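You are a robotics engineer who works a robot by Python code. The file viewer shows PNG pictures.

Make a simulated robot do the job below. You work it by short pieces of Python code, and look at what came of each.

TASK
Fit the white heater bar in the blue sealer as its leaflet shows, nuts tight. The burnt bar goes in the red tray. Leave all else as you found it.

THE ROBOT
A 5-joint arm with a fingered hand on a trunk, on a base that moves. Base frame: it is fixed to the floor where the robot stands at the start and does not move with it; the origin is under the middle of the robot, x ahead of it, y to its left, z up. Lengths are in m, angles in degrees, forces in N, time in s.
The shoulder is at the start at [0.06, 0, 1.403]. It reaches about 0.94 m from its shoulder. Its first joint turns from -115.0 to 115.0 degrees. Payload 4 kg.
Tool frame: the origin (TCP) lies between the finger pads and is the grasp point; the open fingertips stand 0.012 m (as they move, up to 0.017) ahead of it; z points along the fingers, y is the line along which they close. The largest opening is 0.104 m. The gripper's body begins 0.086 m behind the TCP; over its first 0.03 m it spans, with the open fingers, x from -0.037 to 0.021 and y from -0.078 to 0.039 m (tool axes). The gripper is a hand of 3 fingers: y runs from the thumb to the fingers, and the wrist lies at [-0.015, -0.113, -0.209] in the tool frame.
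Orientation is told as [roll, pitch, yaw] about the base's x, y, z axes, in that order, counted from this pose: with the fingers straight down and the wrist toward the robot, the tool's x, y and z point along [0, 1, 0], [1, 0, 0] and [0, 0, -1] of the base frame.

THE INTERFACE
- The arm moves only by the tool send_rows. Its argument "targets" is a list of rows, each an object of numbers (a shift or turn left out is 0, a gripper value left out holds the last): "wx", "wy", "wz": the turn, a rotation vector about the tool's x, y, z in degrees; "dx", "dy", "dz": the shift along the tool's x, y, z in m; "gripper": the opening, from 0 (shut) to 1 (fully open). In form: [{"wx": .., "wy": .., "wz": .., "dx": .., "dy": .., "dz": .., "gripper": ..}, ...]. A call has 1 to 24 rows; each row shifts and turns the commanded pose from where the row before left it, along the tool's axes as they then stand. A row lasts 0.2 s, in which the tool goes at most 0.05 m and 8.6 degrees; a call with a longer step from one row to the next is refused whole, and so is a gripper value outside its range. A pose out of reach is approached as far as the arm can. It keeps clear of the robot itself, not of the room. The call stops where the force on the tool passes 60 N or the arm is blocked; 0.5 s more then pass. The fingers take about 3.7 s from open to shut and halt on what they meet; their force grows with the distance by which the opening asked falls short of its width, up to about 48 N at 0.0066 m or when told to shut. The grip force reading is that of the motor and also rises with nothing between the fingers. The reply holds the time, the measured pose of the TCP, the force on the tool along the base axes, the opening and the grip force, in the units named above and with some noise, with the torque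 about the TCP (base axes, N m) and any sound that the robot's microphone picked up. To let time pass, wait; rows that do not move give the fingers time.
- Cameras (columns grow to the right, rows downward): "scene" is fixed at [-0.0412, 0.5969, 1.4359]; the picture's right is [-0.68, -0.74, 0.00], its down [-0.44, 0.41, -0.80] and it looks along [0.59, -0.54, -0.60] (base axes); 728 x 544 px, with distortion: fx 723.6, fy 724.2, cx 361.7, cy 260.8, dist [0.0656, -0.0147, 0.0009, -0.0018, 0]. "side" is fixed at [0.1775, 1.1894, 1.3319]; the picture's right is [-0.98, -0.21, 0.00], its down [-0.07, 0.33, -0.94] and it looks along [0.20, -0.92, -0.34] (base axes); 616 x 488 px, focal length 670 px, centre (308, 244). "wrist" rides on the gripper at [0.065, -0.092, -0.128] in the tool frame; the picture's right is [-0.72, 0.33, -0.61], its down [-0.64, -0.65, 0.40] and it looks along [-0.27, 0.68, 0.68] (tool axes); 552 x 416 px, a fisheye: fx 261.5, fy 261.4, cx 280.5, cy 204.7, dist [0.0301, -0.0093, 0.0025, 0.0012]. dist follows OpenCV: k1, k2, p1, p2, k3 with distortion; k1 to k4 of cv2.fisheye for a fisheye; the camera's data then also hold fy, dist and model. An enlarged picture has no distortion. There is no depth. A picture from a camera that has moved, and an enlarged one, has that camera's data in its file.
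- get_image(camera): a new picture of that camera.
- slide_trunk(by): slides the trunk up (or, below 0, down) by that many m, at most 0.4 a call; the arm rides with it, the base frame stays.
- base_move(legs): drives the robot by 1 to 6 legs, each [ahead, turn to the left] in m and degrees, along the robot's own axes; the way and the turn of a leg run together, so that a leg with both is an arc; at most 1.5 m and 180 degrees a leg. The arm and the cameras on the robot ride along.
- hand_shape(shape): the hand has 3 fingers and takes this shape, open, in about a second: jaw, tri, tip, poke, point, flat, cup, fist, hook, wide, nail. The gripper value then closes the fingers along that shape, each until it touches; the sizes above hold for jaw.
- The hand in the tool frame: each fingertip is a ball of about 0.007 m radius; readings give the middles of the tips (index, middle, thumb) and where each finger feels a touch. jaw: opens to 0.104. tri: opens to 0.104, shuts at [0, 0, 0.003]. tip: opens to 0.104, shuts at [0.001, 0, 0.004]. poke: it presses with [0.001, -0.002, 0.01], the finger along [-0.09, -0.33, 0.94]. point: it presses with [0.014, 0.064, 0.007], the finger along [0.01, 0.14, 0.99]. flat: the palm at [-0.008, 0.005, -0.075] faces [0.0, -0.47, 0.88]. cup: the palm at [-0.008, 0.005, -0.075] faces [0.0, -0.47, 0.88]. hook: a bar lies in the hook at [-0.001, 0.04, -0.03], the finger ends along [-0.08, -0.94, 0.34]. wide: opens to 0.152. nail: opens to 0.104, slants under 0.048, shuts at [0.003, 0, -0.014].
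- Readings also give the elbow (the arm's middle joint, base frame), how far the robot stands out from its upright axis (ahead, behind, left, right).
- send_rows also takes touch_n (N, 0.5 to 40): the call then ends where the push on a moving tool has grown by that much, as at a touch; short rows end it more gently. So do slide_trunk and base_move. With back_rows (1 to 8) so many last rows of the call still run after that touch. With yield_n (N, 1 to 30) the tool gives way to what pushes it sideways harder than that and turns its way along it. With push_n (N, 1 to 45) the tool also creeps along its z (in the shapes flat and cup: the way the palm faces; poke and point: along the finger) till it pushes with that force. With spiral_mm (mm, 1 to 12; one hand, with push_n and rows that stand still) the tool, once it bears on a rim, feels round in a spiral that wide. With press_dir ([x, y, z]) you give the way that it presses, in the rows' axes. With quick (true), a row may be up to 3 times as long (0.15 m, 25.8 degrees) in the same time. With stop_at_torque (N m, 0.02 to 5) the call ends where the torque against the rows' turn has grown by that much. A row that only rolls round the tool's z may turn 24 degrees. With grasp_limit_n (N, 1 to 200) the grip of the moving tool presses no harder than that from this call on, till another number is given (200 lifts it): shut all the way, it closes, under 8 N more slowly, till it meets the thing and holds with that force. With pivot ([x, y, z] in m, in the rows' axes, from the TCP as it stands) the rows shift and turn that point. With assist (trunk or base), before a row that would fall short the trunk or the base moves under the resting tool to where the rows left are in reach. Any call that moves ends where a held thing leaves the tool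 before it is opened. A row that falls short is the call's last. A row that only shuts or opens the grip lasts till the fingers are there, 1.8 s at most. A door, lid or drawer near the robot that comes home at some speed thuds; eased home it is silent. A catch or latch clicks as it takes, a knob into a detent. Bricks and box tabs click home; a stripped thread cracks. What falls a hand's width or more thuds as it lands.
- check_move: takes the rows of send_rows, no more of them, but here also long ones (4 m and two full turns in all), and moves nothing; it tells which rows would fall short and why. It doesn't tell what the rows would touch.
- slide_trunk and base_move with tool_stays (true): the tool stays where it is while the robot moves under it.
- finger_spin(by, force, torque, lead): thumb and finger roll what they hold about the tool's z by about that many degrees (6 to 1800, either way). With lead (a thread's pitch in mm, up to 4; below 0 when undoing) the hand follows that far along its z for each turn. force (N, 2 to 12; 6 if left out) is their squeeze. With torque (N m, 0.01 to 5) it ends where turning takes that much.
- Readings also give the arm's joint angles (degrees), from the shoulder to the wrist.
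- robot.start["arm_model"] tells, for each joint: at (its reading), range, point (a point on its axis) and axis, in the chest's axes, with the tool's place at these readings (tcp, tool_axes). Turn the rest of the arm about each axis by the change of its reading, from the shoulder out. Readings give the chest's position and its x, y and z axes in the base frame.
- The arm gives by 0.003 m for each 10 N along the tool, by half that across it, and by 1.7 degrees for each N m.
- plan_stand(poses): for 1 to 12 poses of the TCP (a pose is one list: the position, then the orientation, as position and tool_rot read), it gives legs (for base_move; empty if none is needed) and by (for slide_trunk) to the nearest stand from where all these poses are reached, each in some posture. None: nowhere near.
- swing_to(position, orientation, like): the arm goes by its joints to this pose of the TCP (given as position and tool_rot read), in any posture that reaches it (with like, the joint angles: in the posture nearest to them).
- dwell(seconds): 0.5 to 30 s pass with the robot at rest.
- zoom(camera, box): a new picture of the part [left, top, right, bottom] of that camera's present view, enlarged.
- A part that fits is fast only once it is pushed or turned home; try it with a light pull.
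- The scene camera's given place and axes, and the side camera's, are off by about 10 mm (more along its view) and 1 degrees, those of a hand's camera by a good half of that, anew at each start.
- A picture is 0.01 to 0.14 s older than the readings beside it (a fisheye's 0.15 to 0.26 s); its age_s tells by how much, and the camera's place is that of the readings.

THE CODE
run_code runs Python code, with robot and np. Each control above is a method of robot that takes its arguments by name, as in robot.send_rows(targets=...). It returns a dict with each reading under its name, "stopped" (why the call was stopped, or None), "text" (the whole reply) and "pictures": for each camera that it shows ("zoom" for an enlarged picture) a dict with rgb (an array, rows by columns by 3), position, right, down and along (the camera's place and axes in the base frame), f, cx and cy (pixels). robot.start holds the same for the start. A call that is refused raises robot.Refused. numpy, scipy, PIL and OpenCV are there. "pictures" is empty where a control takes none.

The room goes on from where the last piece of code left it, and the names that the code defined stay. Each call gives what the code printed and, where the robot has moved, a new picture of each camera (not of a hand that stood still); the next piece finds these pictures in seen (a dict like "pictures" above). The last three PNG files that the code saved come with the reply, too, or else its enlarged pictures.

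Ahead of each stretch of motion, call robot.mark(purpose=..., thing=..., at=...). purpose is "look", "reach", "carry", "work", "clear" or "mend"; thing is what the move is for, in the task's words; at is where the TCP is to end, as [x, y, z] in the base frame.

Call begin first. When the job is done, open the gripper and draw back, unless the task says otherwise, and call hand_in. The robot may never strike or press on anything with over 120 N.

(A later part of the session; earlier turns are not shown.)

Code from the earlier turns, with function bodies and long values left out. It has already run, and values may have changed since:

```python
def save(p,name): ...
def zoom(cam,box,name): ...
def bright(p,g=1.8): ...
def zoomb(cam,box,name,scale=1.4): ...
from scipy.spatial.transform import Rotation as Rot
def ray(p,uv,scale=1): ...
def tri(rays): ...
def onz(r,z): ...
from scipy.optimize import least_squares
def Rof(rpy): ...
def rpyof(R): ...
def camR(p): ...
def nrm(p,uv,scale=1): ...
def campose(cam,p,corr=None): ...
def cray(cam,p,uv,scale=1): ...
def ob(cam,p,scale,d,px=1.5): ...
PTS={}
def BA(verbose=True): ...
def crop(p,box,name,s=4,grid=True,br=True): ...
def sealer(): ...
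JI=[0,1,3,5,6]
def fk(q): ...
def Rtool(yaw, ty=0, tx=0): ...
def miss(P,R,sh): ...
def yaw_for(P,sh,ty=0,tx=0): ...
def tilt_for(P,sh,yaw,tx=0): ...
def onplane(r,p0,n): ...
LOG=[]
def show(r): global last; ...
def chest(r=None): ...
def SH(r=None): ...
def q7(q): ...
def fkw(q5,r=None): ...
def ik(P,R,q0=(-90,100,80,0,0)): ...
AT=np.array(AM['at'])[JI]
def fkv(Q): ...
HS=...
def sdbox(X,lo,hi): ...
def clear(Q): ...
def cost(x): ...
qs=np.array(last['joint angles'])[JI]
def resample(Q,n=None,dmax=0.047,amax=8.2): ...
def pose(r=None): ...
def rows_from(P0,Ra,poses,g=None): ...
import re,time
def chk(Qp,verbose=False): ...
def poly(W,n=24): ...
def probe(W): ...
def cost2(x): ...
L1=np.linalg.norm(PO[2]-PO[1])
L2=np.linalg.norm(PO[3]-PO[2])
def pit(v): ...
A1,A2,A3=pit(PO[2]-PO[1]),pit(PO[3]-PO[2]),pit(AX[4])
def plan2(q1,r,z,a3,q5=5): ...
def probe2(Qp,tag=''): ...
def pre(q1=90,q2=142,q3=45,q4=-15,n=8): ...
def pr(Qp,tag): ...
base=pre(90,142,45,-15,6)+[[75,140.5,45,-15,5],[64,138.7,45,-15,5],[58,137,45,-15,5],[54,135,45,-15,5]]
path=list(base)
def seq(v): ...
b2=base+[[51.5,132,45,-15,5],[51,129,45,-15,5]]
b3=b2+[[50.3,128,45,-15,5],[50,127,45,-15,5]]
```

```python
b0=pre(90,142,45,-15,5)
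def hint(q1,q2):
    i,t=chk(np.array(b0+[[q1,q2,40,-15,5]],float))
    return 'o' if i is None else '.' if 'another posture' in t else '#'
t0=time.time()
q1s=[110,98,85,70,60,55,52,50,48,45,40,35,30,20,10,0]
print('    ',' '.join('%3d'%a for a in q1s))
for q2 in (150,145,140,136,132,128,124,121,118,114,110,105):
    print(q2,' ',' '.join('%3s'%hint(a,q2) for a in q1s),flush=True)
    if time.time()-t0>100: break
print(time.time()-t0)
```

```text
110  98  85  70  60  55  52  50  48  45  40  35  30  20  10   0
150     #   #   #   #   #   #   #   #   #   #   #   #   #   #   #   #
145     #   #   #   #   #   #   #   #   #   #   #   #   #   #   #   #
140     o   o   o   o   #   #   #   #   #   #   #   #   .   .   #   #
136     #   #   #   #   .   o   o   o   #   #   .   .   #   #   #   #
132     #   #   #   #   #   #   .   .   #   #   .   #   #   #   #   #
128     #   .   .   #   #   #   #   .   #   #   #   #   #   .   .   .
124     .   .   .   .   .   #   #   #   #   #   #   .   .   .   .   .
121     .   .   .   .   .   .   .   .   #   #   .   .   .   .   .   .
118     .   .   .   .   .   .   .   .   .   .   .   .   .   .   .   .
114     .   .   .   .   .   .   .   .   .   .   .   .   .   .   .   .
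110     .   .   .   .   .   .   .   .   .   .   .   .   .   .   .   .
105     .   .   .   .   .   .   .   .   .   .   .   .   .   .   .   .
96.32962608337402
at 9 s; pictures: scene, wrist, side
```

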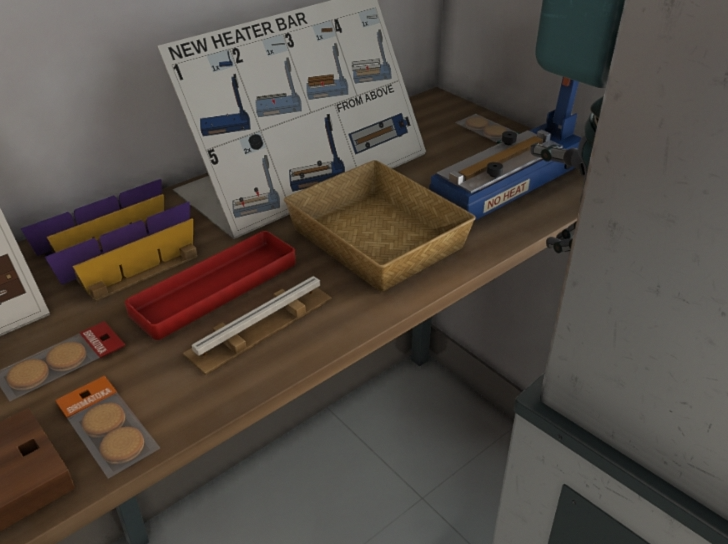

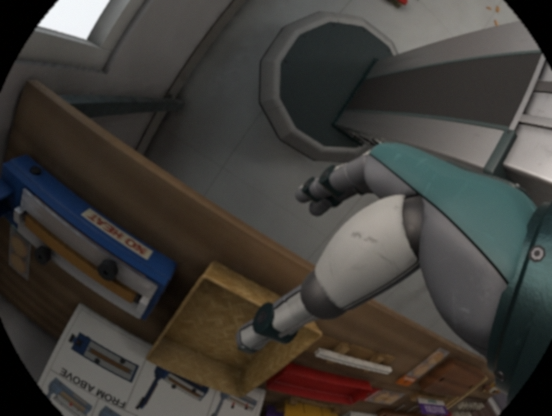

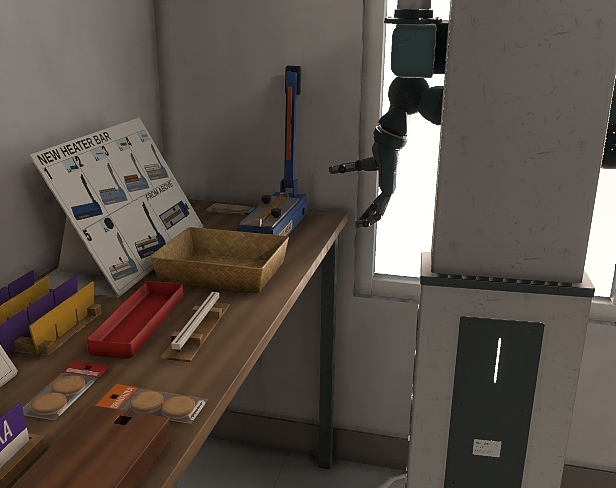

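```python
def q2band(q1,s=0.755): return 90+np.degrees(np.arctan(np.sin(np.radians(q1))/s))
def mk(q1,q2,r,a3,q5=4.6):
    a1=q2-AT[1]+A1; a2=np.degrees(np.arccos((r-L1*np.cos(np.radians(a1)))/L2))
    return np.array([q1,q2,AT[2]+(a2-a1)-(A2-A1),AT[3]+(a3-a2)-(A3-A2),q5])
def mk2(q1,q2,a2,a3,q5=4.6):
    a1=q2-AT[1]+A1
    return np.array([q1,q2,AT[2]+(a2-a1)-(A2-A1),AT[3]+(a3-a2)-(A3-A2),q5])
clear0=clear
def clear(Q):
    p,R,el=fkv(Q); H=p[:,None]+np.einsum('nij,kj->nki',R,HS[:,:3])
    X=np.concatenate([H,np.stack([el*(1-u)+H[:,0]*u for u in (0,.2,.4,.6,.8)],1)],1); rad=np.r_[HS[:,3],.055,.05,.048,.045,.045]
    c=clear0(Q); d=(sdbox(X,[-.05,-.115,-.19],[.175,.21,-.10])-rad).min(1)
    return np.concatenate([c,np.tile(d[:,None,None],(1,c.shape[1],1))],-1)
W=np.array([qs]+[mk2(a,q2band(a),b,c) for a,b,c in [(96,178,103),(92,166,95),(86,154,87),(76,144,79),(63,136,72),(52,131,68)]])
QA=resample(W); QA[1:,1]=q2band(QA[1:,0])
QB=np.array([mk2(50.4,131.8,131,68),mk2(50.2,127.2,131,68),mk2(50.6,121.4,132,69)])
Pe=PTS['nutN']+[0,0,0.05]+0.19*-chest()[1][:,0]; qe,_=ik(Pe,Rtool(yaw_for(Pe,SH()))); print(Pe,qe)
qc=mk2(47,114.5,132,69)
def cost3(x):
    Q=np.vstack([qc,x.reshape(-1,5),qe]); p,R,el=fkv(Q)
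    lo=np.array([-108,-10,14,-110,-15]);hi=np.array([108,114,144,110,15])
    return np.r_[(np.diff(Q,axis=0)/8).ravel(),(np.diff(p,axis=0)/0.04).ravel(),(np.diff(Q,2,axis=0)/2.5).ravel(),np.maximum(0.042-clear(Q[1:-1]),0).ravel()*400,np.maximum(Q-hi,0).ravel()*3,np.maximum(lo-Q,0).ravel()*3]
t=np.linspace(0,1,24); W=np.array([qc,[0,80,135,-50,3],qe])
Q0=np.array([np.interp(t,[0,.45,1],W[:,j]) for j in range(5)]).T
s=least_squares(cost3,Q0[1:-1].ravel(),max_nfev=100); QC=resample(np.vstack([qc,s.x.reshape(-1,5),qe]))
QQ=np.vstack([QA,QB,QC]); PS=[fkw(q)[:2] for q in QQ]; RW=rows_from(*PS[0],PS[1:])
for q,c,w in zip(QQ[1:],clear(QQ[1:]).min(1),RW): print(q.round(1),fkw(q)[0].round(3),c.round(3),round(np.linalg.norm([w['dx'],w['dy'],w['dz']]),3),round(np.linalg.norm([w['wx'],w['wy'],w['wz']]),1))
print(len(RW)); print(robot.check_move(targets=RW[:24])['text'])
```

```text
[ 0.5495 -0.0365  0.9306] [-87.8401  67.9731 114.7868 -39.7581  -0.0468]
[ 97.3 142.7 137.2 -83.2   4.6] [ 0.365 -0.096  0.919] [0.312 0.128 0.176 0.367 0.333 0.032 0.033] 0.044 3.6
[ 96.1 142.8 131.6 -81.1   4.6] [ 0.354 -0.089  0.879] [0.317 0.128 0.165 0.367 0.337 0.035 0.055] 0.043 3.7
[ 94.5 142.9 126.  -79.3   4.6] [ 0.338 -0.081  0.839] [0.323 0.104 0.17  0.363 0.345 0.04  0.062] 0.043 4.0
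[ 92.5 142.9 120.5 -77.5   4.6] [ 0.318 -0.073  0.801] [0.33  0.095 0.187 0.355 0.355 0.045 0.064] 0.043 4.1
[ 90.3 142.9 115.  -75.6   4.6] [ 0.296 -0.065  0.765] [0.337 0.107 0.21  0.354 0.368 0.052 0.064] 0.043 4.2
[ 87.6 142.9 109.6 -73.8   4.6] [ 0.269 -0.057  0.732] [0.344 0.132 0.236 0.358 0.383 0.05  0.064] 0.043 4.5
[ 84.  142.8 104.6 -72.3   4.6] [ 0.239 -0.05   0.702] [0.34  0.161 0.266 0.367 0.4   0.041 0.064] 0.043 5.3
[ 79.  142.4  99.9 -71.4   4.6] [ 0.205 -0.045  0.676] [0.324 0.196 0.285 0.382 0.42  0.032 0.063] 0.043 6.4
[ 72.7 141.7  96.1 -70.7   4.6] [ 0.168 -0.045  0.656] [0.305 0.215 0.307 0.398 0.44  0.026 0.06 ] 0.042 7.4
[ 66.1 140.4  93.3 -70.2   4.6] [ 0.133 -0.052  0.642] [0.283 0.235 0.327 0.412 0.457 0.024 0.056] 0.038 7.6
[ 59.2 138.7  91.4 -69.7   4.6] [ 0.101 -0.067  0.634] [0.259 0.256 0.347 0.423 0.471 0.028 0.049] 0.036 7.6
[ 52.  136.2  90.8 -69.    4.6] [ 0.076 -0.088  0.632] [0.232 0.273 0.363 0.428 0.48  0.039 0.04 ] 0.033 7.5
[ 50.4 131.8  95.2 -69.    4.6] [ 0.062 -0.102  0.649] [0.213 0.286 0.376 0.429 0.484 0.051 0.038] 0.026 1.6
[ 50.2 127.2  99.8 -69.    4.6] [ 0.047 -0.116  0.668] [0.199 0.3   0.389 0.43  0.489 0.064 0.043] 0.027 0.2
[ 50.6 121.4 106.6 -69.    4.6] [ 0.037 -0.125  0.698] [0.184 0.315 0.401 0.434 0.493 0.075 0.045] 0.033 1.1
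[ 47.  114.5 113.5 -69.    4.6] [ 0.025 -0.144  0.731] [0.155 0.331 0.412 0.437 0.495 0.092 0.041] 0.041 3.6
[ 39.  111.9 115.  -66.2   5. ] [ 0.035 -0.156  0.739] [0.124 0.325 0.404 0.43  0.486 0.107 0.045] 0.017 7.8
[ 31.  109.3 116.5 -63.4   5.3] [ 0.046 -0.169  0.747] [0.097 0.319 0.396 0.422 0.476 0.124 0.049] 0.019 7.8
[ 23.  106.5 117.8 -60.6   5.6] [ 0.06  -0.181  0.756] [0.075 0.311 0.386 0.412 0.463 0.141 0.06 ] 0.02 7.8
[ 15.  103.6 119.  -57.8   5.9] [ 0.076 -0.195  0.765] [0.059 0.302 0.374 0.402 0.449 0.16  0.072] 0.023 7.8
[  7.  100.4 120.  -55.    6.2] [ 0.094 -0.208  0.775] [0.049 0.291 0.36  0.389 0.432 0.18  0.078] 0.025 7.8
[ -1.   97.1 120.9 -52.2   6.3] [ 0.117 -0.222  0.785] [0.046 0.279 0.344 0.355 0.413 0.198 0.081] 0.028 7.8
[ -8.9  93.6 121.5 -49.3   6.4] [ 0.143 -0.236  0.797] [0.05  0.265 0.325 0.316 0.386 0.215 0.082] 0.032 7.8
[-16.7  89.8 122.  -46.4   6.4] [ 0.175 -0.248  0.809] [0.062 0.233 0.305 0.275 0.352 0.221 0.082] 0.036 7.8
[-24.3  85.9 122.1 -43.6   6.3] [ 0.212 -0.26   0.824] [0.08  0.188 0.275 0.232 0.312 0.226 0.08 ] 0.041 7.8
[-31.4  81.9 121.9 -41.    6. ] [ 0.253 -0.268  0.839] [0.104 0.145 0.226 0.193 0.264 0.232 0.075] 0.045 7.5
[-37.6  78.3 121.5 -38.8   5.7] [ 0.295 -0.272  0.856] [0.128 0.105 0.178 0.163 0.218 0.239 0.069] 0.045 6.8
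[-43.1  74.9 120.9 -37.1   5.2] [ 0.336 -0.273  0.872] [0.152 0.072 0.135 0.146 0.177 0.246 0.059] 0.045 6.3
[-48.2  71.9 120.2 -35.9   4.7] [ 0.378 -0.269  0.889] [0.164 0.06  0.099 0.142 0.142 0.253 0.047] 0.045 6.1
[-53.1  69.3 119.5 -35.2   4.2] [ 0.418 -0.259  0.906] [0.182 0.075 0.062 0.159 0.121 0.258 0.043] 0.045 6.1
[-58.7  67.3 119.2 -35.1   3.6] [ 0.453 -0.235  0.92 ] [0.214 0.091 0.043 0.194 0.127 0.251 0.042] 0.044 6.5
[-64.7  66.3 118.9 -35.6   2.9] [ 0.481 -0.201  0.928] [0.257 0.101 0.042 0.235 0.16  0.232 0.046] 0.045 6.8
[-70.7  66.3 118.3 -36.3   2.2] [ 0.502 -0.162  0.93 ] [0.297 0.105 0.045 0.28  0.205 0.215 0.057] 0.045 6.8
[-76.6  66.7 117.4 -37.3   1.4] [ 0.521 -0.121  0.93 ] [0.332 0.106 0.049 0.328 0.254 0.198 0.07 ] 0.045 6.7
[-82.3  67.3 116.2 -38.5   0.7] [ 0.536 -0.079  0.93 ] [0.365 0.108 0.077 0.376 0.288 0.183 0.079] 0.045 6.6
[-87.8  68.  114.8 -39.8  -0. ] [ 0.549 -0.036  0.931] [0.396 0.111 0.118 0.42  0.323 0.169 0.085] 0.045 6.4
36
would fall short: row 15, 16, 17, 18, 19, 20, 21, 22, 23, 24 (row 15: the arm would meet the robot's body; short by 0.03 m and 1.0 degrees; another posture of the arm reaches the last pose; with assist the robot looks for a place from which the rows are in reach)
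fingertips at the last pose, as now bent (base frame): [[0.194, -0.298, 0.785], [0.178, -0.302, 0.783], [0.163, -0.194, 0.831]]
at 9 s; pictures: scene, wrist, side
```

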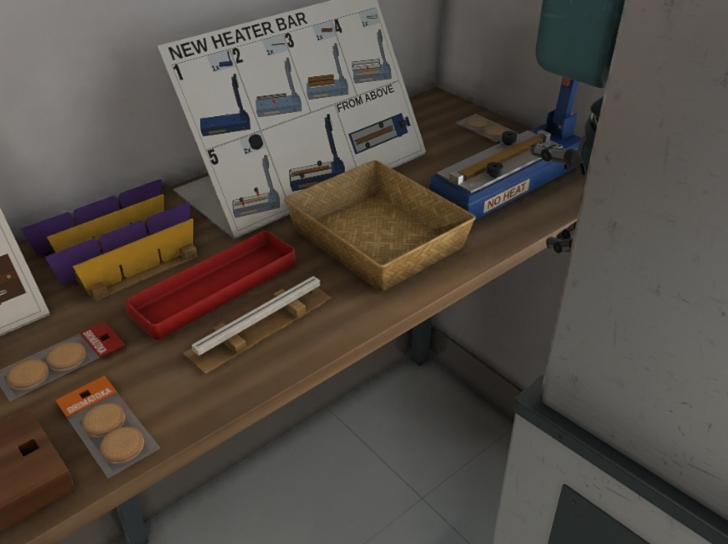

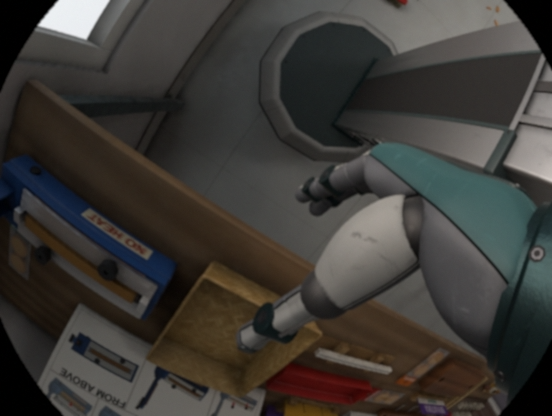

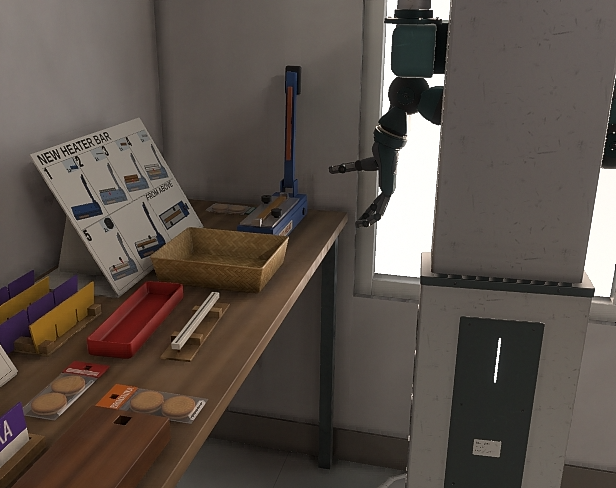

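```python
for a2 in (131,122,112):
  for d2,d3 in ((0,0),(0,2.5),(1,2.5),(0,4)):
    for n in (1,2):
        W=np.array([qs]+[mk2(a,q2band(a),b,c) for a,b,c in [(96,178,103),(93,165,95),(87,152-(131-a2)*.2,87),(77,142-(131-a2)*.5,79),(64,135-(131-a2)*.8,72),(52,a2,68)]])
        QA=resample(W); QA[1:,1]=q2band(QA[1:,0])
        QB=np.array([mk2(50.4,131.8,a2,68),mk2(50.2,127.0,a2,68),mk2(50.2+0.5*n,127-5.3*n,a2+d2*n,68+d3*n)])
        Qt=np.vstack([QA,QB]); i,t=chk(Qt); p=fkv(Qt)[0]
        print(a2,d2,d3,n,len(Qt)-1,round(np.linalg.norm(p[-1]-p[-2]),4),t.split('\n')[0][:130])
```

```text
131 0 0 1 15 0.0317 would fall short: row 15 (row 15: the arm would meet the robot's body; short by 0.029 m and 0.0 degrees; the last pose is in reach
131 0 0 2 15 0.0633 would fall short: row 15 (row 15: the arm would meet the robot's body; short by 0.061 m and 1.0 degrees; another posture of the ar
131 0 2.5 1 15 0.0242 would fall short: row 15 (row 15: the arm would meet the robot's body; short by 0.023 m and 2.0 degrees; the last pose is in reach
131 0 2.5 2 15 0.0494 would fall short: row 15 (row 15: the arm would meet the robot's body; short by 0.048 m and 5.0 degrees; another posture of the ar
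131 1 2.5 1 15 0.0265 would fall short: row 15 (row 15: the arm would meet the robot's body; short by 0.024 m and 2.0 degrees; the last pose is in reach
131 1 2.5 2 15 0.0548 would fall short: row 15 (row 15: the arm would meet the robot's body; short by 0.052 m and 5.0 degrees; another posture of the ar
131 0 4 1 15 0.0211 would fall short: row 15 (row 15: the arm would meet the robot's body; short by 0.02 m and 4.0 degrees; the last pose is in reach 
131 0 4 2 15 0.0446 would fall short: row 15 (row 15: the arm would meet the robot's body; short by 0.043 m and 8.0 degrees; another posture of the ar
122 0 0 1 16 0.0317 would fall short: row 16 (row 16: the arm would meet the robot's body; short by 0.031 m and 0.0 degrees; the last pose is in reach
122 0 0 2 16 0.0633 would fall short: row 16 (row 16: the arm would meet the robot's body; short by 0.063 m and 1.0 degrees; another posture of the ar
122 0 2.5 1 16 0.0242 would fall short: row 16 (row 16: the arm would meet the robot's body; short by 0.023 m and 2.0 degrees; the last pose is in reach
122 0 2.5 2 16 0.0494 would fall short: row 16 (row 16: the arm would meet the robot's body; short by 0.049 m and 5.0 degrees; another posture of the ar
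122 1 2.5 1 16 0.0256 would fall short: row 16 (row 16: the arm would meet the robot's body; short by 0.025 m and 2.0 degrees; the last pose is in reach
122 1 2.5 2 16 0.0531 would fall short: row 16 (row 16: the arm would meet the robot's body; short by 0.053 m and 5.0 degrees; another posture of the ar
122 0 4 1 16 0.0211 would fall short: row 16 (row 16: the arm would meet the robot's body; short by 0.02 m and 4.0 degrees; the last pose is in reach 
122 0 4 2 16 0.0446 would fall short: row 16 (row 16: the arm would meet the robot's body; short by 0.044 m and 8.0 degrees; another posture of the ar
112 0 0 1 17 0.0317 would fall short: row 17 (row 17: the arm would meet the robot's body; short by 0.031 m and 0.0 degrees; the last pose is in reach
112 0 0 2 17 0.0634 would fall short: row 17 (row 17: the arm would meet the robot's body; short by 0.063 m and 1.0 degrees; another posture of the ar
112 0 2.5 1 17 0.0242 would fall short: row 17 (row 17: the arm would meet the robot's body; short by 0.024 m and 3.0 degrees; the last pose is in reach
112 0 2.5 2 17 0.0495 would fall short: row 17 (row 17: the arm would meet the robot's body; short by 0.049 m and 5.0 degrees; another posture of the ar
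112 1 2.5 1 17 0.0246 would fall short: row 17 (row 17: the arm would meet the robot's body; short by 0.024 m and 3.0 degrees; the last pose is in reach
112 1 2.5 2 17 0.0511 would fall short: row 17 (row 17: the arm would meet the robot's body; short by 0.051 m and 6.0 degrees; another posture of the ar
112 0 4 1 17 0.0211 would fall short: row 17 (row 17: the arm would meet the robot's body; short by 0.021 m and 4.0 degrees; the last pose is in reach
112 0 4 2 17 0.0446 would fall short: row 17 (row 17: the arm would meet the robot's body; short by 0.044 m and 8.0 degrees; another posture of the ar
at 9 s; pictures: scene, wrist, side
```

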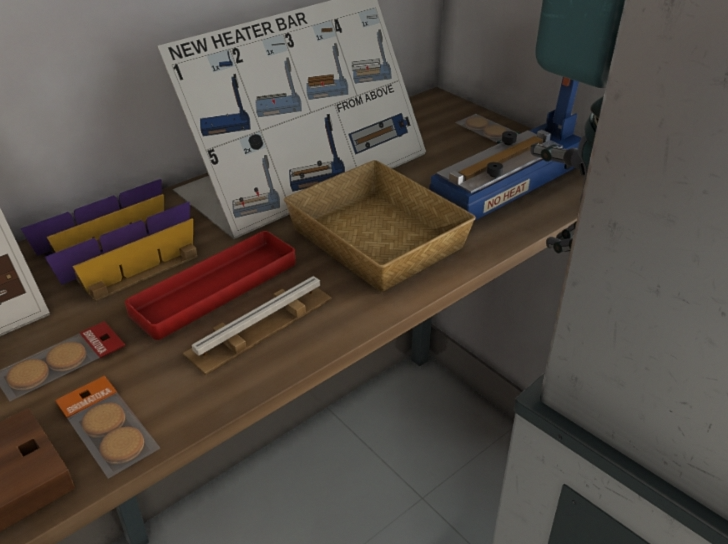

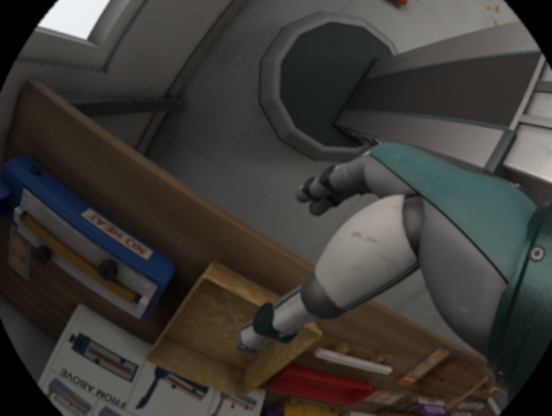

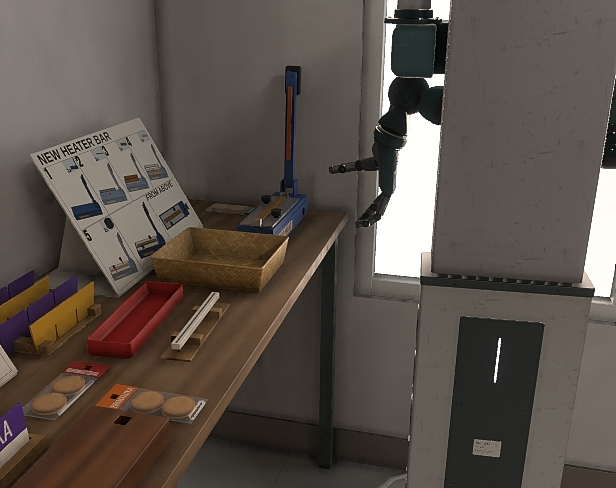

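```python
def limit(q0,j,sgn,hi=6,aux=np.array([0,0,0,4.,0])):
    lo=0
    for _ in range(8):
        m=(lo+hi)/2; q=q0+aux; q[j]+=sgn*m
        if chk(np.array([q0,q]))[0] is None: lo=m
        else: hi=m
    return q0[j]+sgn*lo
print(limit(qs,1,1,2),limit(qs,1,-1))
q_now=np.array([98,143.25,139,-84,4.6]); PS=[fkw(q)[:2] for q in (qs,q_now)]
print(chk(np.array([qs,q_now]))[0])
robot.mark(purpose='mend',thing='unfolding the arm to reach the blue sealer',at=PS[-1][0].tolist())
r=show(robot.send_rows(targets=rows_from(*PS[0],PS[1:])))
print(limit(q_now,1,1,2),limit(q_now,1,-1))
```

```text
143.3203125 138.6875
None
time_s: 9.2 | position: [0.3718, -0.1002, 0.9342] | tool_rot: [-2.5, 55.6, 168.2] | contact_force: [0.0, -0.2, -0.5] | torque: [0.02, -0.03, -0.02] | opening: 0.1036 | grasp_force: 0.1 | shape: jaw | fingertips: [[0.0061, 0.0582, 0.0034], [-0.0109, 0.0593, 0.0044], [0.0005, -0.0592, 0.0015]] | joint angles: [98.2, 143.0, 0.0, 139.1, 0.0, -83.5, 4.4] | joints allow a turn about the tool's z of: [0.0, 0.0] | robot x, y, heading: [0.0856, 0.0071, -87.3] | chest position: [0.0859, 0.0058, 1.4036]
143.3125 138.9609375
at 9 s; pictures: scene, wrist, side
```

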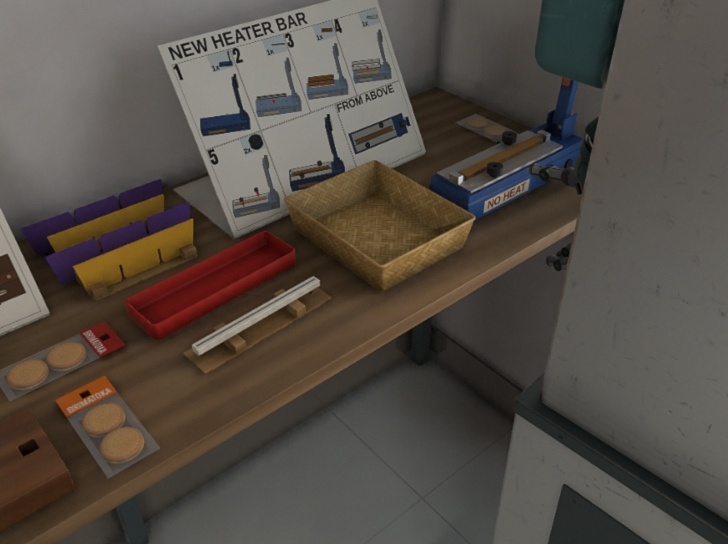

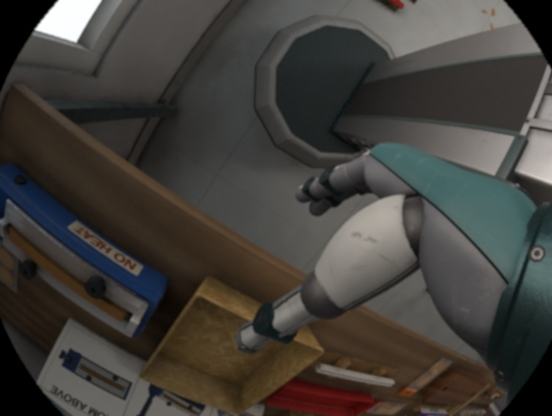

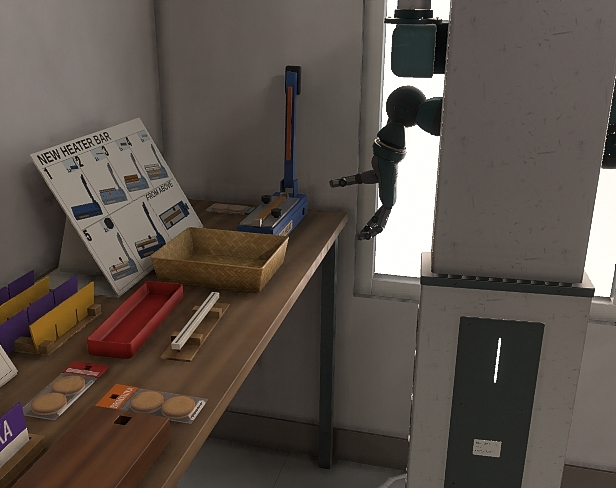

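```python
qs=np.array(last['joint angles'])[JI]
def seq(v): return [[qs[0],a,qs[2],qs[3],qs[4]] for a in v]
v=[143,139.6]+[139.6-0.3*k for k in range(1,21)]
for back in (3,5.5,8): pr(seq(v+[v[-1]+back]),'slow then back %g'%back)
v=[143]+[143+0.3*k for k in range(1,21)]
for back in (3,6,8): pr(seq(v+[v[-1]-back]),'slow down then up %g'%back)
print(limit(qs,1,1,2,np.zeros(5)),limit(qs,1,-1,6,np.zeros(5)))
chk(np.array(seq([143,100])),True)
chk(np.array(seq([143,120]+[120]*10)),True)
```

```text
slow then back 3 (7, array([ 98.2, 137.8, 139.1, -83.5,   4.4]), 'ort by 0.003 m and 0.0 degrees')
slow then back 5.5 (5, array([ 98.2, 138.4, 139.1, -83.5,   4.4]), 'ort by 0.006 m and 1.0 degrees')
slow then back 8 (5, array([ 98.2, 138.4, 139.1, -83.5,   4.4]), 'ort by 0.006 m and 1.0 degrees')
slow down then up 3 (14, array([ 98.2, 147.2, 139.1, -83.5,   4.4]), 'ort by 0.003 m and 0.0 degrees')
slow down then up 6 (2, array([ 98.2, 143.6, 139.1, -83.5,   4.4]), 'ort by 0.006 m and 1.0 degrees')
slow down then up 8 (2, array([ 98.2, 143.6, 139.1, -83.5,   4.4]), 'ort by 0.006 m and 1.0 degrees')
143.34375 138.734375
would fall short: row 1 (row 1: the arm would meet the robot's body; short by 0.371 m and 39.0 degrees; another posture of the arm reaches the last pose; with assist the robot looks for a place from which the rows are in reach)
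would fall short: row 1, 2, 3, 4, 5, 6, 7, 8, 9, 10, 11 (row 1: the arm would meet the robot's body; short by 0.185 m and 19.0 degrees; another posture of the arm reaches the last pose; with assist the robot looks for a place from which the rows are in reach)
at 9 s; pictures: scene, wrist, side
```

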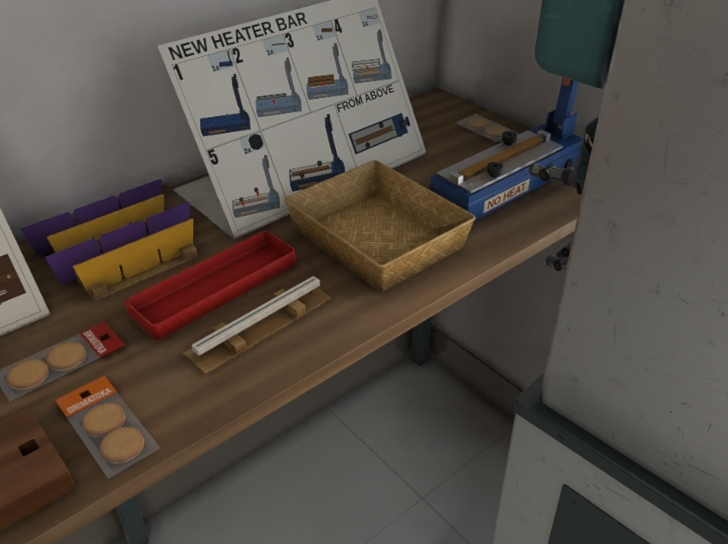

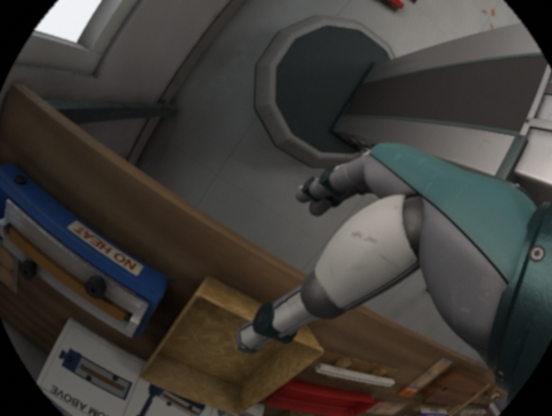

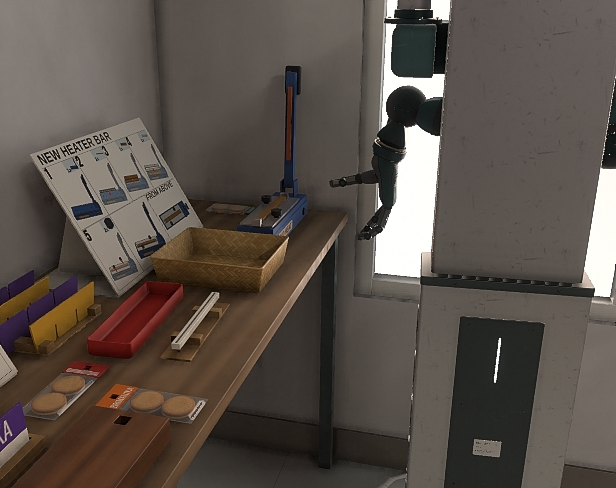

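```python
Qp=qs+np.linspace(0,1,4)[:,None]*np.array([-4,-9,0,3,0]); PS=[fkw(q)[:2] for q in Qp]; print(clear(Qp).min(1))
robot.mark(purpose='mend',thing='unfolding the arm to reach the blue sealer',at=PS[-1][0].tolist())
r=show(robot.send_rows(targets=rows_from(*PS[0],PS[1:])))
qs=np.array(last['joint angles'])[JI]
print(limit(qs,1,1,8,np.zeros(5)),limit(qs,1,-1,20,np.zeros(5)))
```

```text
[[0.3097 0.1278 0.1815 0.3639 0.3292 0.0291 0.0206]
 [0.3153 0.1408 0.1891 0.3758 0.3433 0.0389 0.0297]
 [0.3202 0.1574 0.2003 0.3886 0.3575 0.0438 0.0353]
 [0.3243 0.1718 0.2143 0.3959 0.3717 0.0447 0.0318]]
time_s: 10.1 | position: [0.3464, -0.0882, 0.9191] | tool_rot: [-1.9, 52.5, 170.5] | contact_force: [0.5, -0.6, -0.2] | torque: [-0.01, -0.01, 0.01] | opening: 0.1036 | grasp_force: 0.2 | shape: jaw | fingertips: [[0.0061, 0.0582, 0.0034], [-0.0109, 0.0593, 0.0044], [0.0005, -0.0592, 0.0015]] | joint angles: [96.4, 139.5, 0.0, 139.0, 0.0, -82.8, 4.3] | out of reach, approached as far as the arm can: row 2 (row 2: the arm would meet the robot's body; short by 0.019 m and 2.0 degrees) | joints allow a turn about the tool's z of: [0.0, 0.0] | robot x, y, heading: [0.0856, 0.0071, -87.3] | chest position: [0.0863, 0.0057, 1.4036]
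140.0625 139.109375
at 10 s; pictures: scene, wrist, side
```

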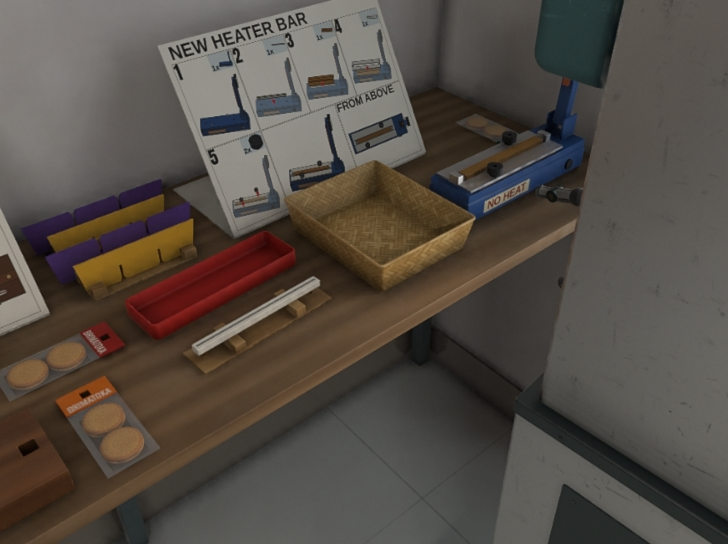

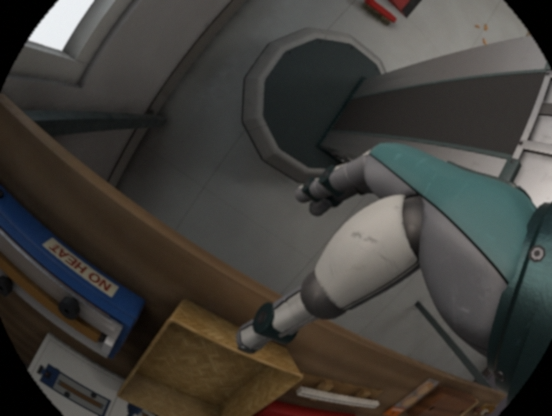

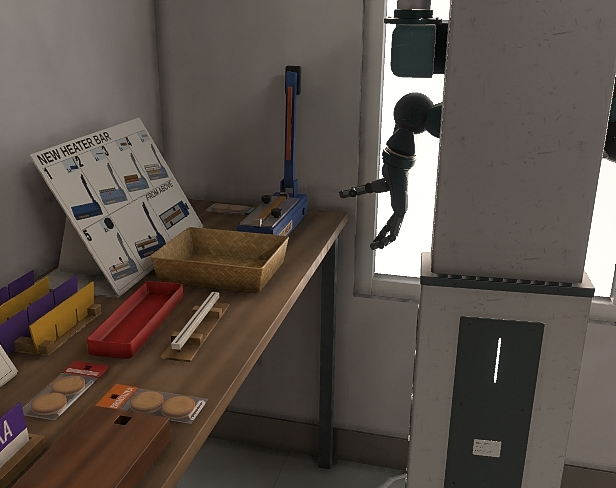

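```python
def wig(off,q1e=90):
    a=np.r_[np.linspace(96.4,105,4)[1:],np.linspace(105,q1e,7)[1:]]
    o=np.r_[[0.1]*3,[off]*6]
    return np.array([qs]+[[x,q2band(x,0.8506)+d,qs[2],qs[3],qs[4]] for x,d in zip(a,o)])
for off in (0.3,0.2,0.15,0.1,0.05,0.02,0,-0.05,-0.1,-0.2): pr(wig(off),off)
print(clear(wig(0.1)).min(1))
```

```text
0.3 OK
0.2 OK
0.15 OK
0.1 OK
0.05 OK
0.02 OK
0 OK
-0.05 OK
-0.1 OK
-0.2 (4, array([102.5, 138.7, 139. , -82.8,   4.3]), 'ort by 0.004 m and 1.0 degrees')
[[0.317  0.1448 0.191  0.3794 0.3461 0.0414 0.0318]
 [0.3067 0.1468 0.19   0.3705 0.3415 0.0334 0.0322]
 [0.2968 0.1501 0.1912 0.3606 0.3322 0.0257 0.033 ]
 [0.2874 0.1545 0.1944 0.3496 0.3245 0.0183 0.034 ]
 [0.2956 0.1506 0.1915 0.3592 0.3311 0.0247 0.0331]
 [0.3042 0.1476 0.1901 0.3685 0.339  0.0314 0.0324]
 [0.313  0.1453 0.1903 0.3758 0.3449 0.0383 0.0319]
 [0.3222 0.1438 0.192  0.3838 0.3475 0.0453 0.0315]
 [0.3315 0.143  0.1953 0.3923 0.3511 0.0489 0.0313]
 [0.341  0.143  0.1999 0.4012 0.3555 0.052  0.0312]]
at 10 s; pictures: scene, wrist, side
```

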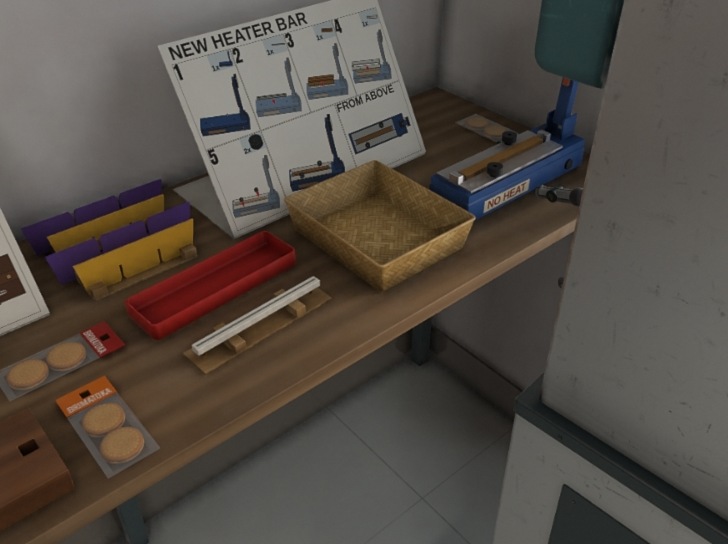

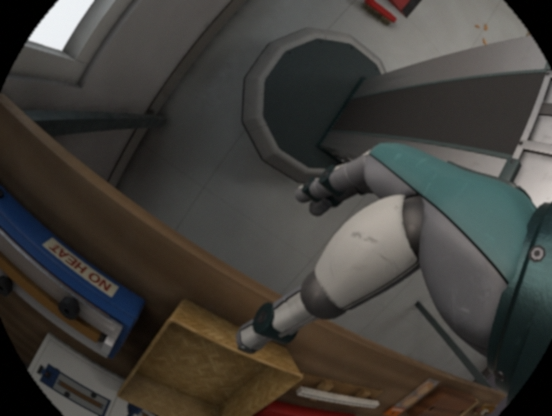

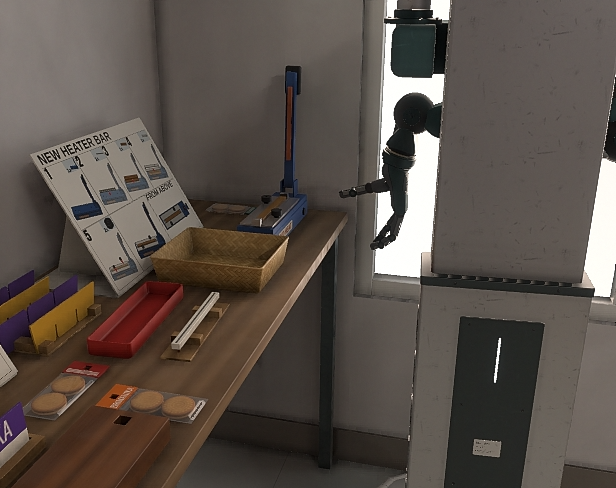

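```python
Qp=wig(-0.08); PS=[fkw(q)[:2] for q in Qp]
robot.mark(purpose='mend',thing='unfolding the arm to reach the blue sealer',at=PS[-1][0].tolist())
r=show(robot.send_rows(targets=rows_from(*PS[0],PS[1:])))
qs=np.array(last['joint angles'])[JI]
print(limit(qs,1,1,8,np.zeros(5)),limit(qs,1,-1,20,np.zeros(5)))
```

```text
time_s: 11.9 | position: [0.3464, -0.0894, 0.9195] | tool_rot: [-1.9, 52.5, 170.3] | contact_force: [0.4, 0.1, 1.1] | torque: [-0.02, 0.0, 0.01] | opening: 0.1036 | grasp_force: 0.0 | shape: jaw | fingertips: [[0.0061, 0.0582, 0.0034], [-0.0109, 0.0593, 0.0044], [0.0005, -0.0592, 0.0015]] | joint angles: [96.5, 139.3, 0.0, 139.2, 0.0, -82.8, 4.5] | out of reach, approached as far as the arm can: row 7 (row 7: the arm would meet the robot's body; short by 0.006 m and 1.0 degrees) | joints allow a turn about the tool's z of: [0.0, 0.0] | robot x, y, heading: [0.0856, 0.0071, -87.3] | chest position: [0.0861, 0.0056, 1.4036]
139.7375 138.9875
at 12 s; pictures: scene, wrist, side
```

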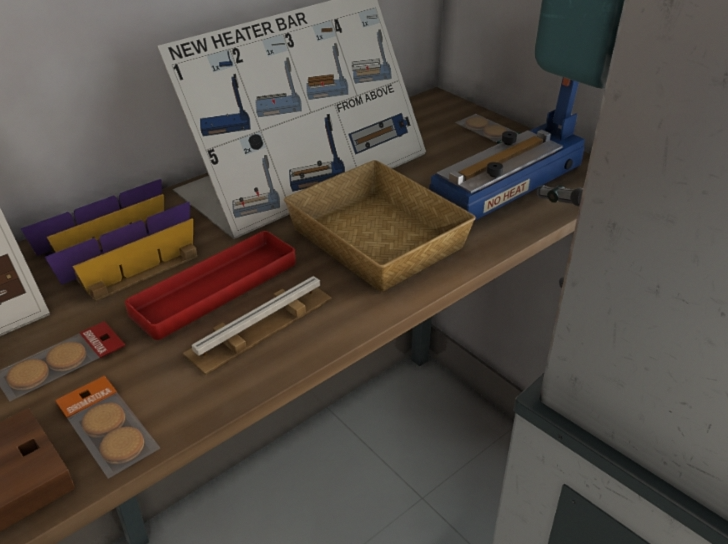

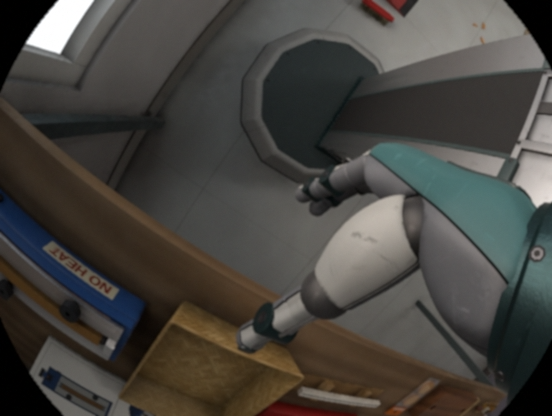

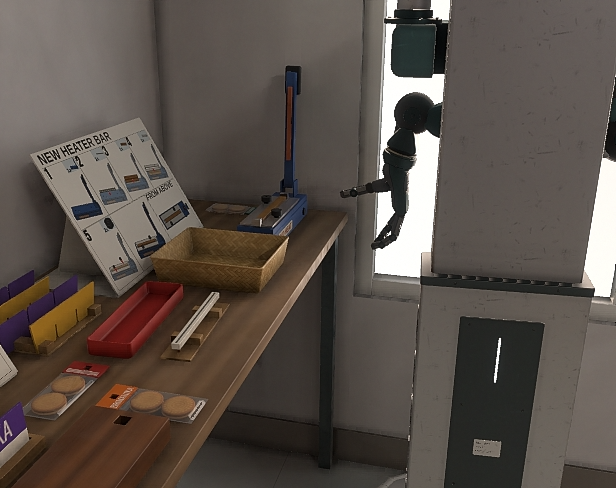

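```python
r=show(robot.dwell(seconds=0.5))
qs=np.array(last['joint angles'])[JI]
print(limit(qs,1,1,2,np.zeros(5))-qs[1],limit(qs,1,-1,2,np.zeros(5))-qs[1])
```

```text
time_s: 12.4 | position: [0.3462, -0.089, 0.9195] | tool_rot: [-2.0, 52.5, 170.2] | contact_force: [0.2, 0.1, -0.1] | mean force: [0.1, -0.28, -0.24] | torque: [-0.02, 0.0, 0.05] | opening: 0.1036 | grasp_force: 0.0 | shape: jaw | fingertips: [[0.0061, 0.0582, 0.0034], [-0.0109, 0.0593, 0.0044], [0.0005, -0.0592, 0.0015]] | joint angles: [96.4, 139.3, 0.0, 139.2, 0.0, -82.8, 4.5] | robot x, y, heading: [0.0856, 0.0071, -87.3] | chest position: [0.086, 0.0056, 1.4036]
0.453125 -0.3203125
at 12 s; pictures: scene, wrist, side
```

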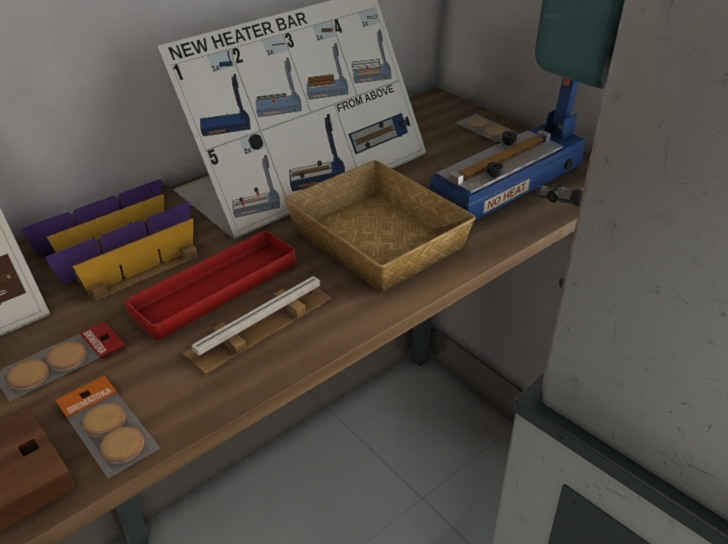

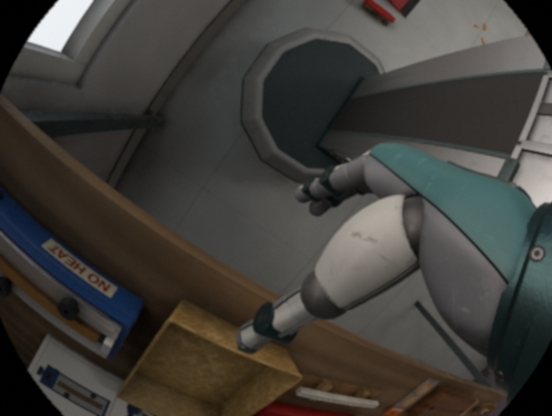

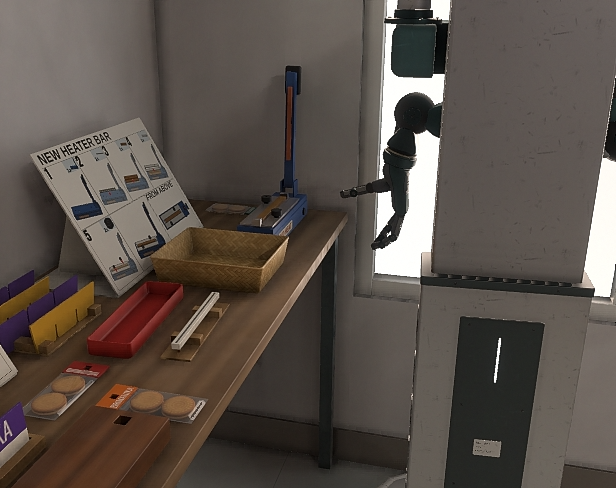

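```python
robot.mark(purpose='mend',thing='unfolding the arm to reach the blue sealer',at=fkw(qs+[0,0,-8,4,0])[0].tolist())
def free(): return chk(np.array([qs,qs+[0,-2,0,0,0]]))[0] is None
for k in range(4):
    PS=[fkw(q)[:2] for q in (qs,qs+[0,0.0,-2,1,0])]
    r=robot.send_rows(targets=rows_from(*PS[0],PS[1:])); last=r
    qs=np.array(last['joint angles'])[JI]
    print(r['time_s'],qs,r['contact_force'],[l for l in r['text'].split('\n') if 'short' in l])
    if free(): print('free'); break
    print(limit(qs,1,1,2,np.zeros(5))-qs[1],limit(qs,1,-1,2,np.zeros(5))-qs[1])
```

```text
13.0 [ 96.4 139.3 139.  -82.7   4.5] [1.2, 0.3, 0.2] ["out of reach, approached as far as the arm can: row 1 (row 1: the arm would meet the robot's body; short by 0.014 m and 1.0 degrees)"]
0.46875 -0.3125
13.2 [ 96.4 139.3 139.  -82.7   4.5] [-0.7, 0.0, -0.2] ["out of reach, approached as far as the arm can: row 1 (row 1: the arm would meet the robot's body; short by 0.015 m and 1.0 degrees)"]
0.46875 -0.3125
13.5 [ 96.4 139.3 139.  -82.7   4.5] [0.4, 0.0, 0.1] ["out of reach, approached as far as the arm can: row 1 (row 1: the arm would meet the robot's body; short by 0.015 m and 1.0 degrees)"]
0.4453125 -0.3203125
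14.2 [ 96.3 139.4 137.  -81.9   4.6] [0.1, -0.8, 0.0] []
0.3984375 -0.3515625
at 14 s; pictures: scene, wrist, side
```

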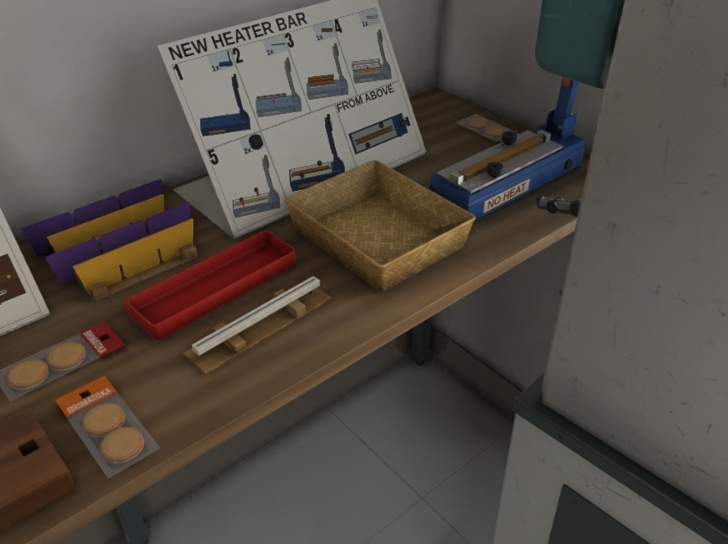

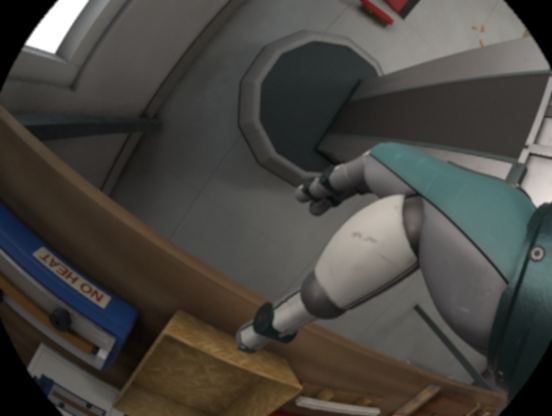

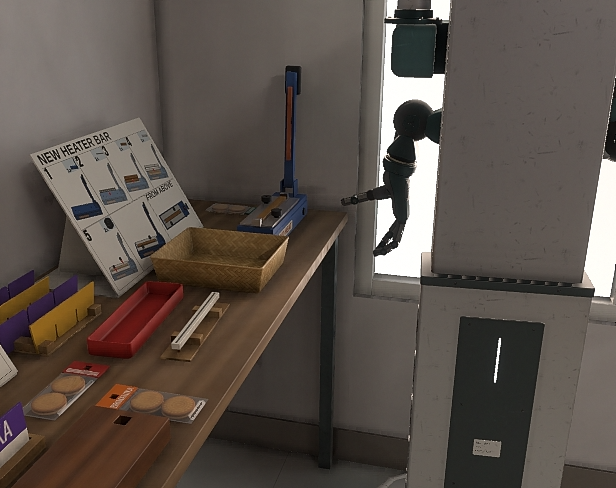

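```python
LOG.append({k:v for k,v in last.items() if k!='pictures'})
for r in [robot.start]+LOG:
    c,Rc=chest(r); e=Rc.T@(np.array(r['elbow'])-c)-[0.06,0,0]
    q=np.array(r['joint angles'])[JI]; p,R,_=fkw(q,r)
    print(r['time_s'],q,'el q1 %.2f q2 %.2f L %.4f'%(np.degrees(np.arctan2(-e[1],e[0])),np.degrees(np.arctan2(-e[2],np.hypot(e[0],e[1])))-A1+AT[1],np.linalg.norm(e)),(Rc.T@(np.array(r['position'])-p)*1000).round(1),np.degrees(Rc.T@Rot.from_matrix(Rof(r['tool_rot'])@R.T).as_rotvec()).round(2))
```

```text
0.0 [ 98.1 143.  142.9 -85.6   4.5] el q1 97.94 q2 142.56 L 0.3413 [0.6 0.6 0.9] [0.01 0.06 0.04]
5.5 [ 98.  143.  142.9 -85.6   4.6] el q1 97.39 q2 142.38 L 0.3392 [ 0.5 -0.3  3.6] [-0.01  0.    0.02]
6.5 [ 98.  143.  142.9 -85.6   4.6] el q1 97.88 q2 143.13 L 0.3399 [ 0.5 -0.1  2.3] [-0.02 -0.03 -0.01]
8.6 [ 98.  143.  142.9 -85.6   4.6] el q1 98.92 q2 142.44 L 0.3415 [-1.  -1.   0.7] [ 0.   -0.01  0.06]
9.2 [ 98.2 143.  139.1 -83.5   4.4] el q1 98.61 q2 142.30 L 0.3425 [ 0.1 -1.2 -1.5] [0.07 0.   0.03]
10.1 [ 96.4 139.5 139.  -82.8   4.3] el q1 96.41 q2 139.60 L 0.3410 [-1.2 -1.4 -0.2] [-0.13  0.02 -0.04]
11.9 [ 96.5 139.3 139.2 -82.8   4.5] el q1 96.75 q2 139.02 L 0.3446 [-0.5 -0.2 -0.5] [-0.15 -0.04  0.05]
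12.4 [ 96.4 139.3 139.2 -82.8   4.5] el q1 96.76 q2 139.03 L 0.3445 [-0.5 -0.4 -0.6] [-0.14  0.02 -0.07]
14.2 [ 96.3 139.4 137.  -81.9   4.6] el q1 96.04 q2 139.43 L 0.3431 [-0.5 -1.   1. ] [-0.05 -0.02  0.07]
at 14 s; pictures: none, as the robot has not moved
```

```python
robot.mark(purpose='mend',thing='unfolding the arm to reach the blue sealer',at=last['position'])
r=show(robot.base_move(legs=[[0,4]],tool_stays=True))
qs=np.array(last['joint angles'])[JI]
print(free(),limit(qs,1,1,2,np.zeros(5))-qs[1],limit(qs,1,-1,20,np.zeros(5))-qs[1])
```

```text
time_s: 15.2 | position: [0.341, -0.0891, 0.9041] | tool_rot: [-1.9, 51.4, 170.1] | contact_force: [0.4, 0.7, 0.4] | torque: [-0.02, 0.02, -0.01] | opening: 0.1036 | grasp_force: 0.0 | shape: jaw | fingertips: [[0.0061, 0.0582, 0.0034], [-0.0109, 0.0593, 0.0044], [0.0005, -0.0592, 0.0015]] | joint angles: [96.7, 139.3, 0.0, 137.1, 0.0, -81.9, 4.7] | robot x, y, heading: [0.0856, 0.0071, -87.1] | chest position: [0.086, 0.0056, 1.4036] | cut short: leg 1
True 0.484375 -19.921875
at 15 s; pictures: scene, wrist, side
```

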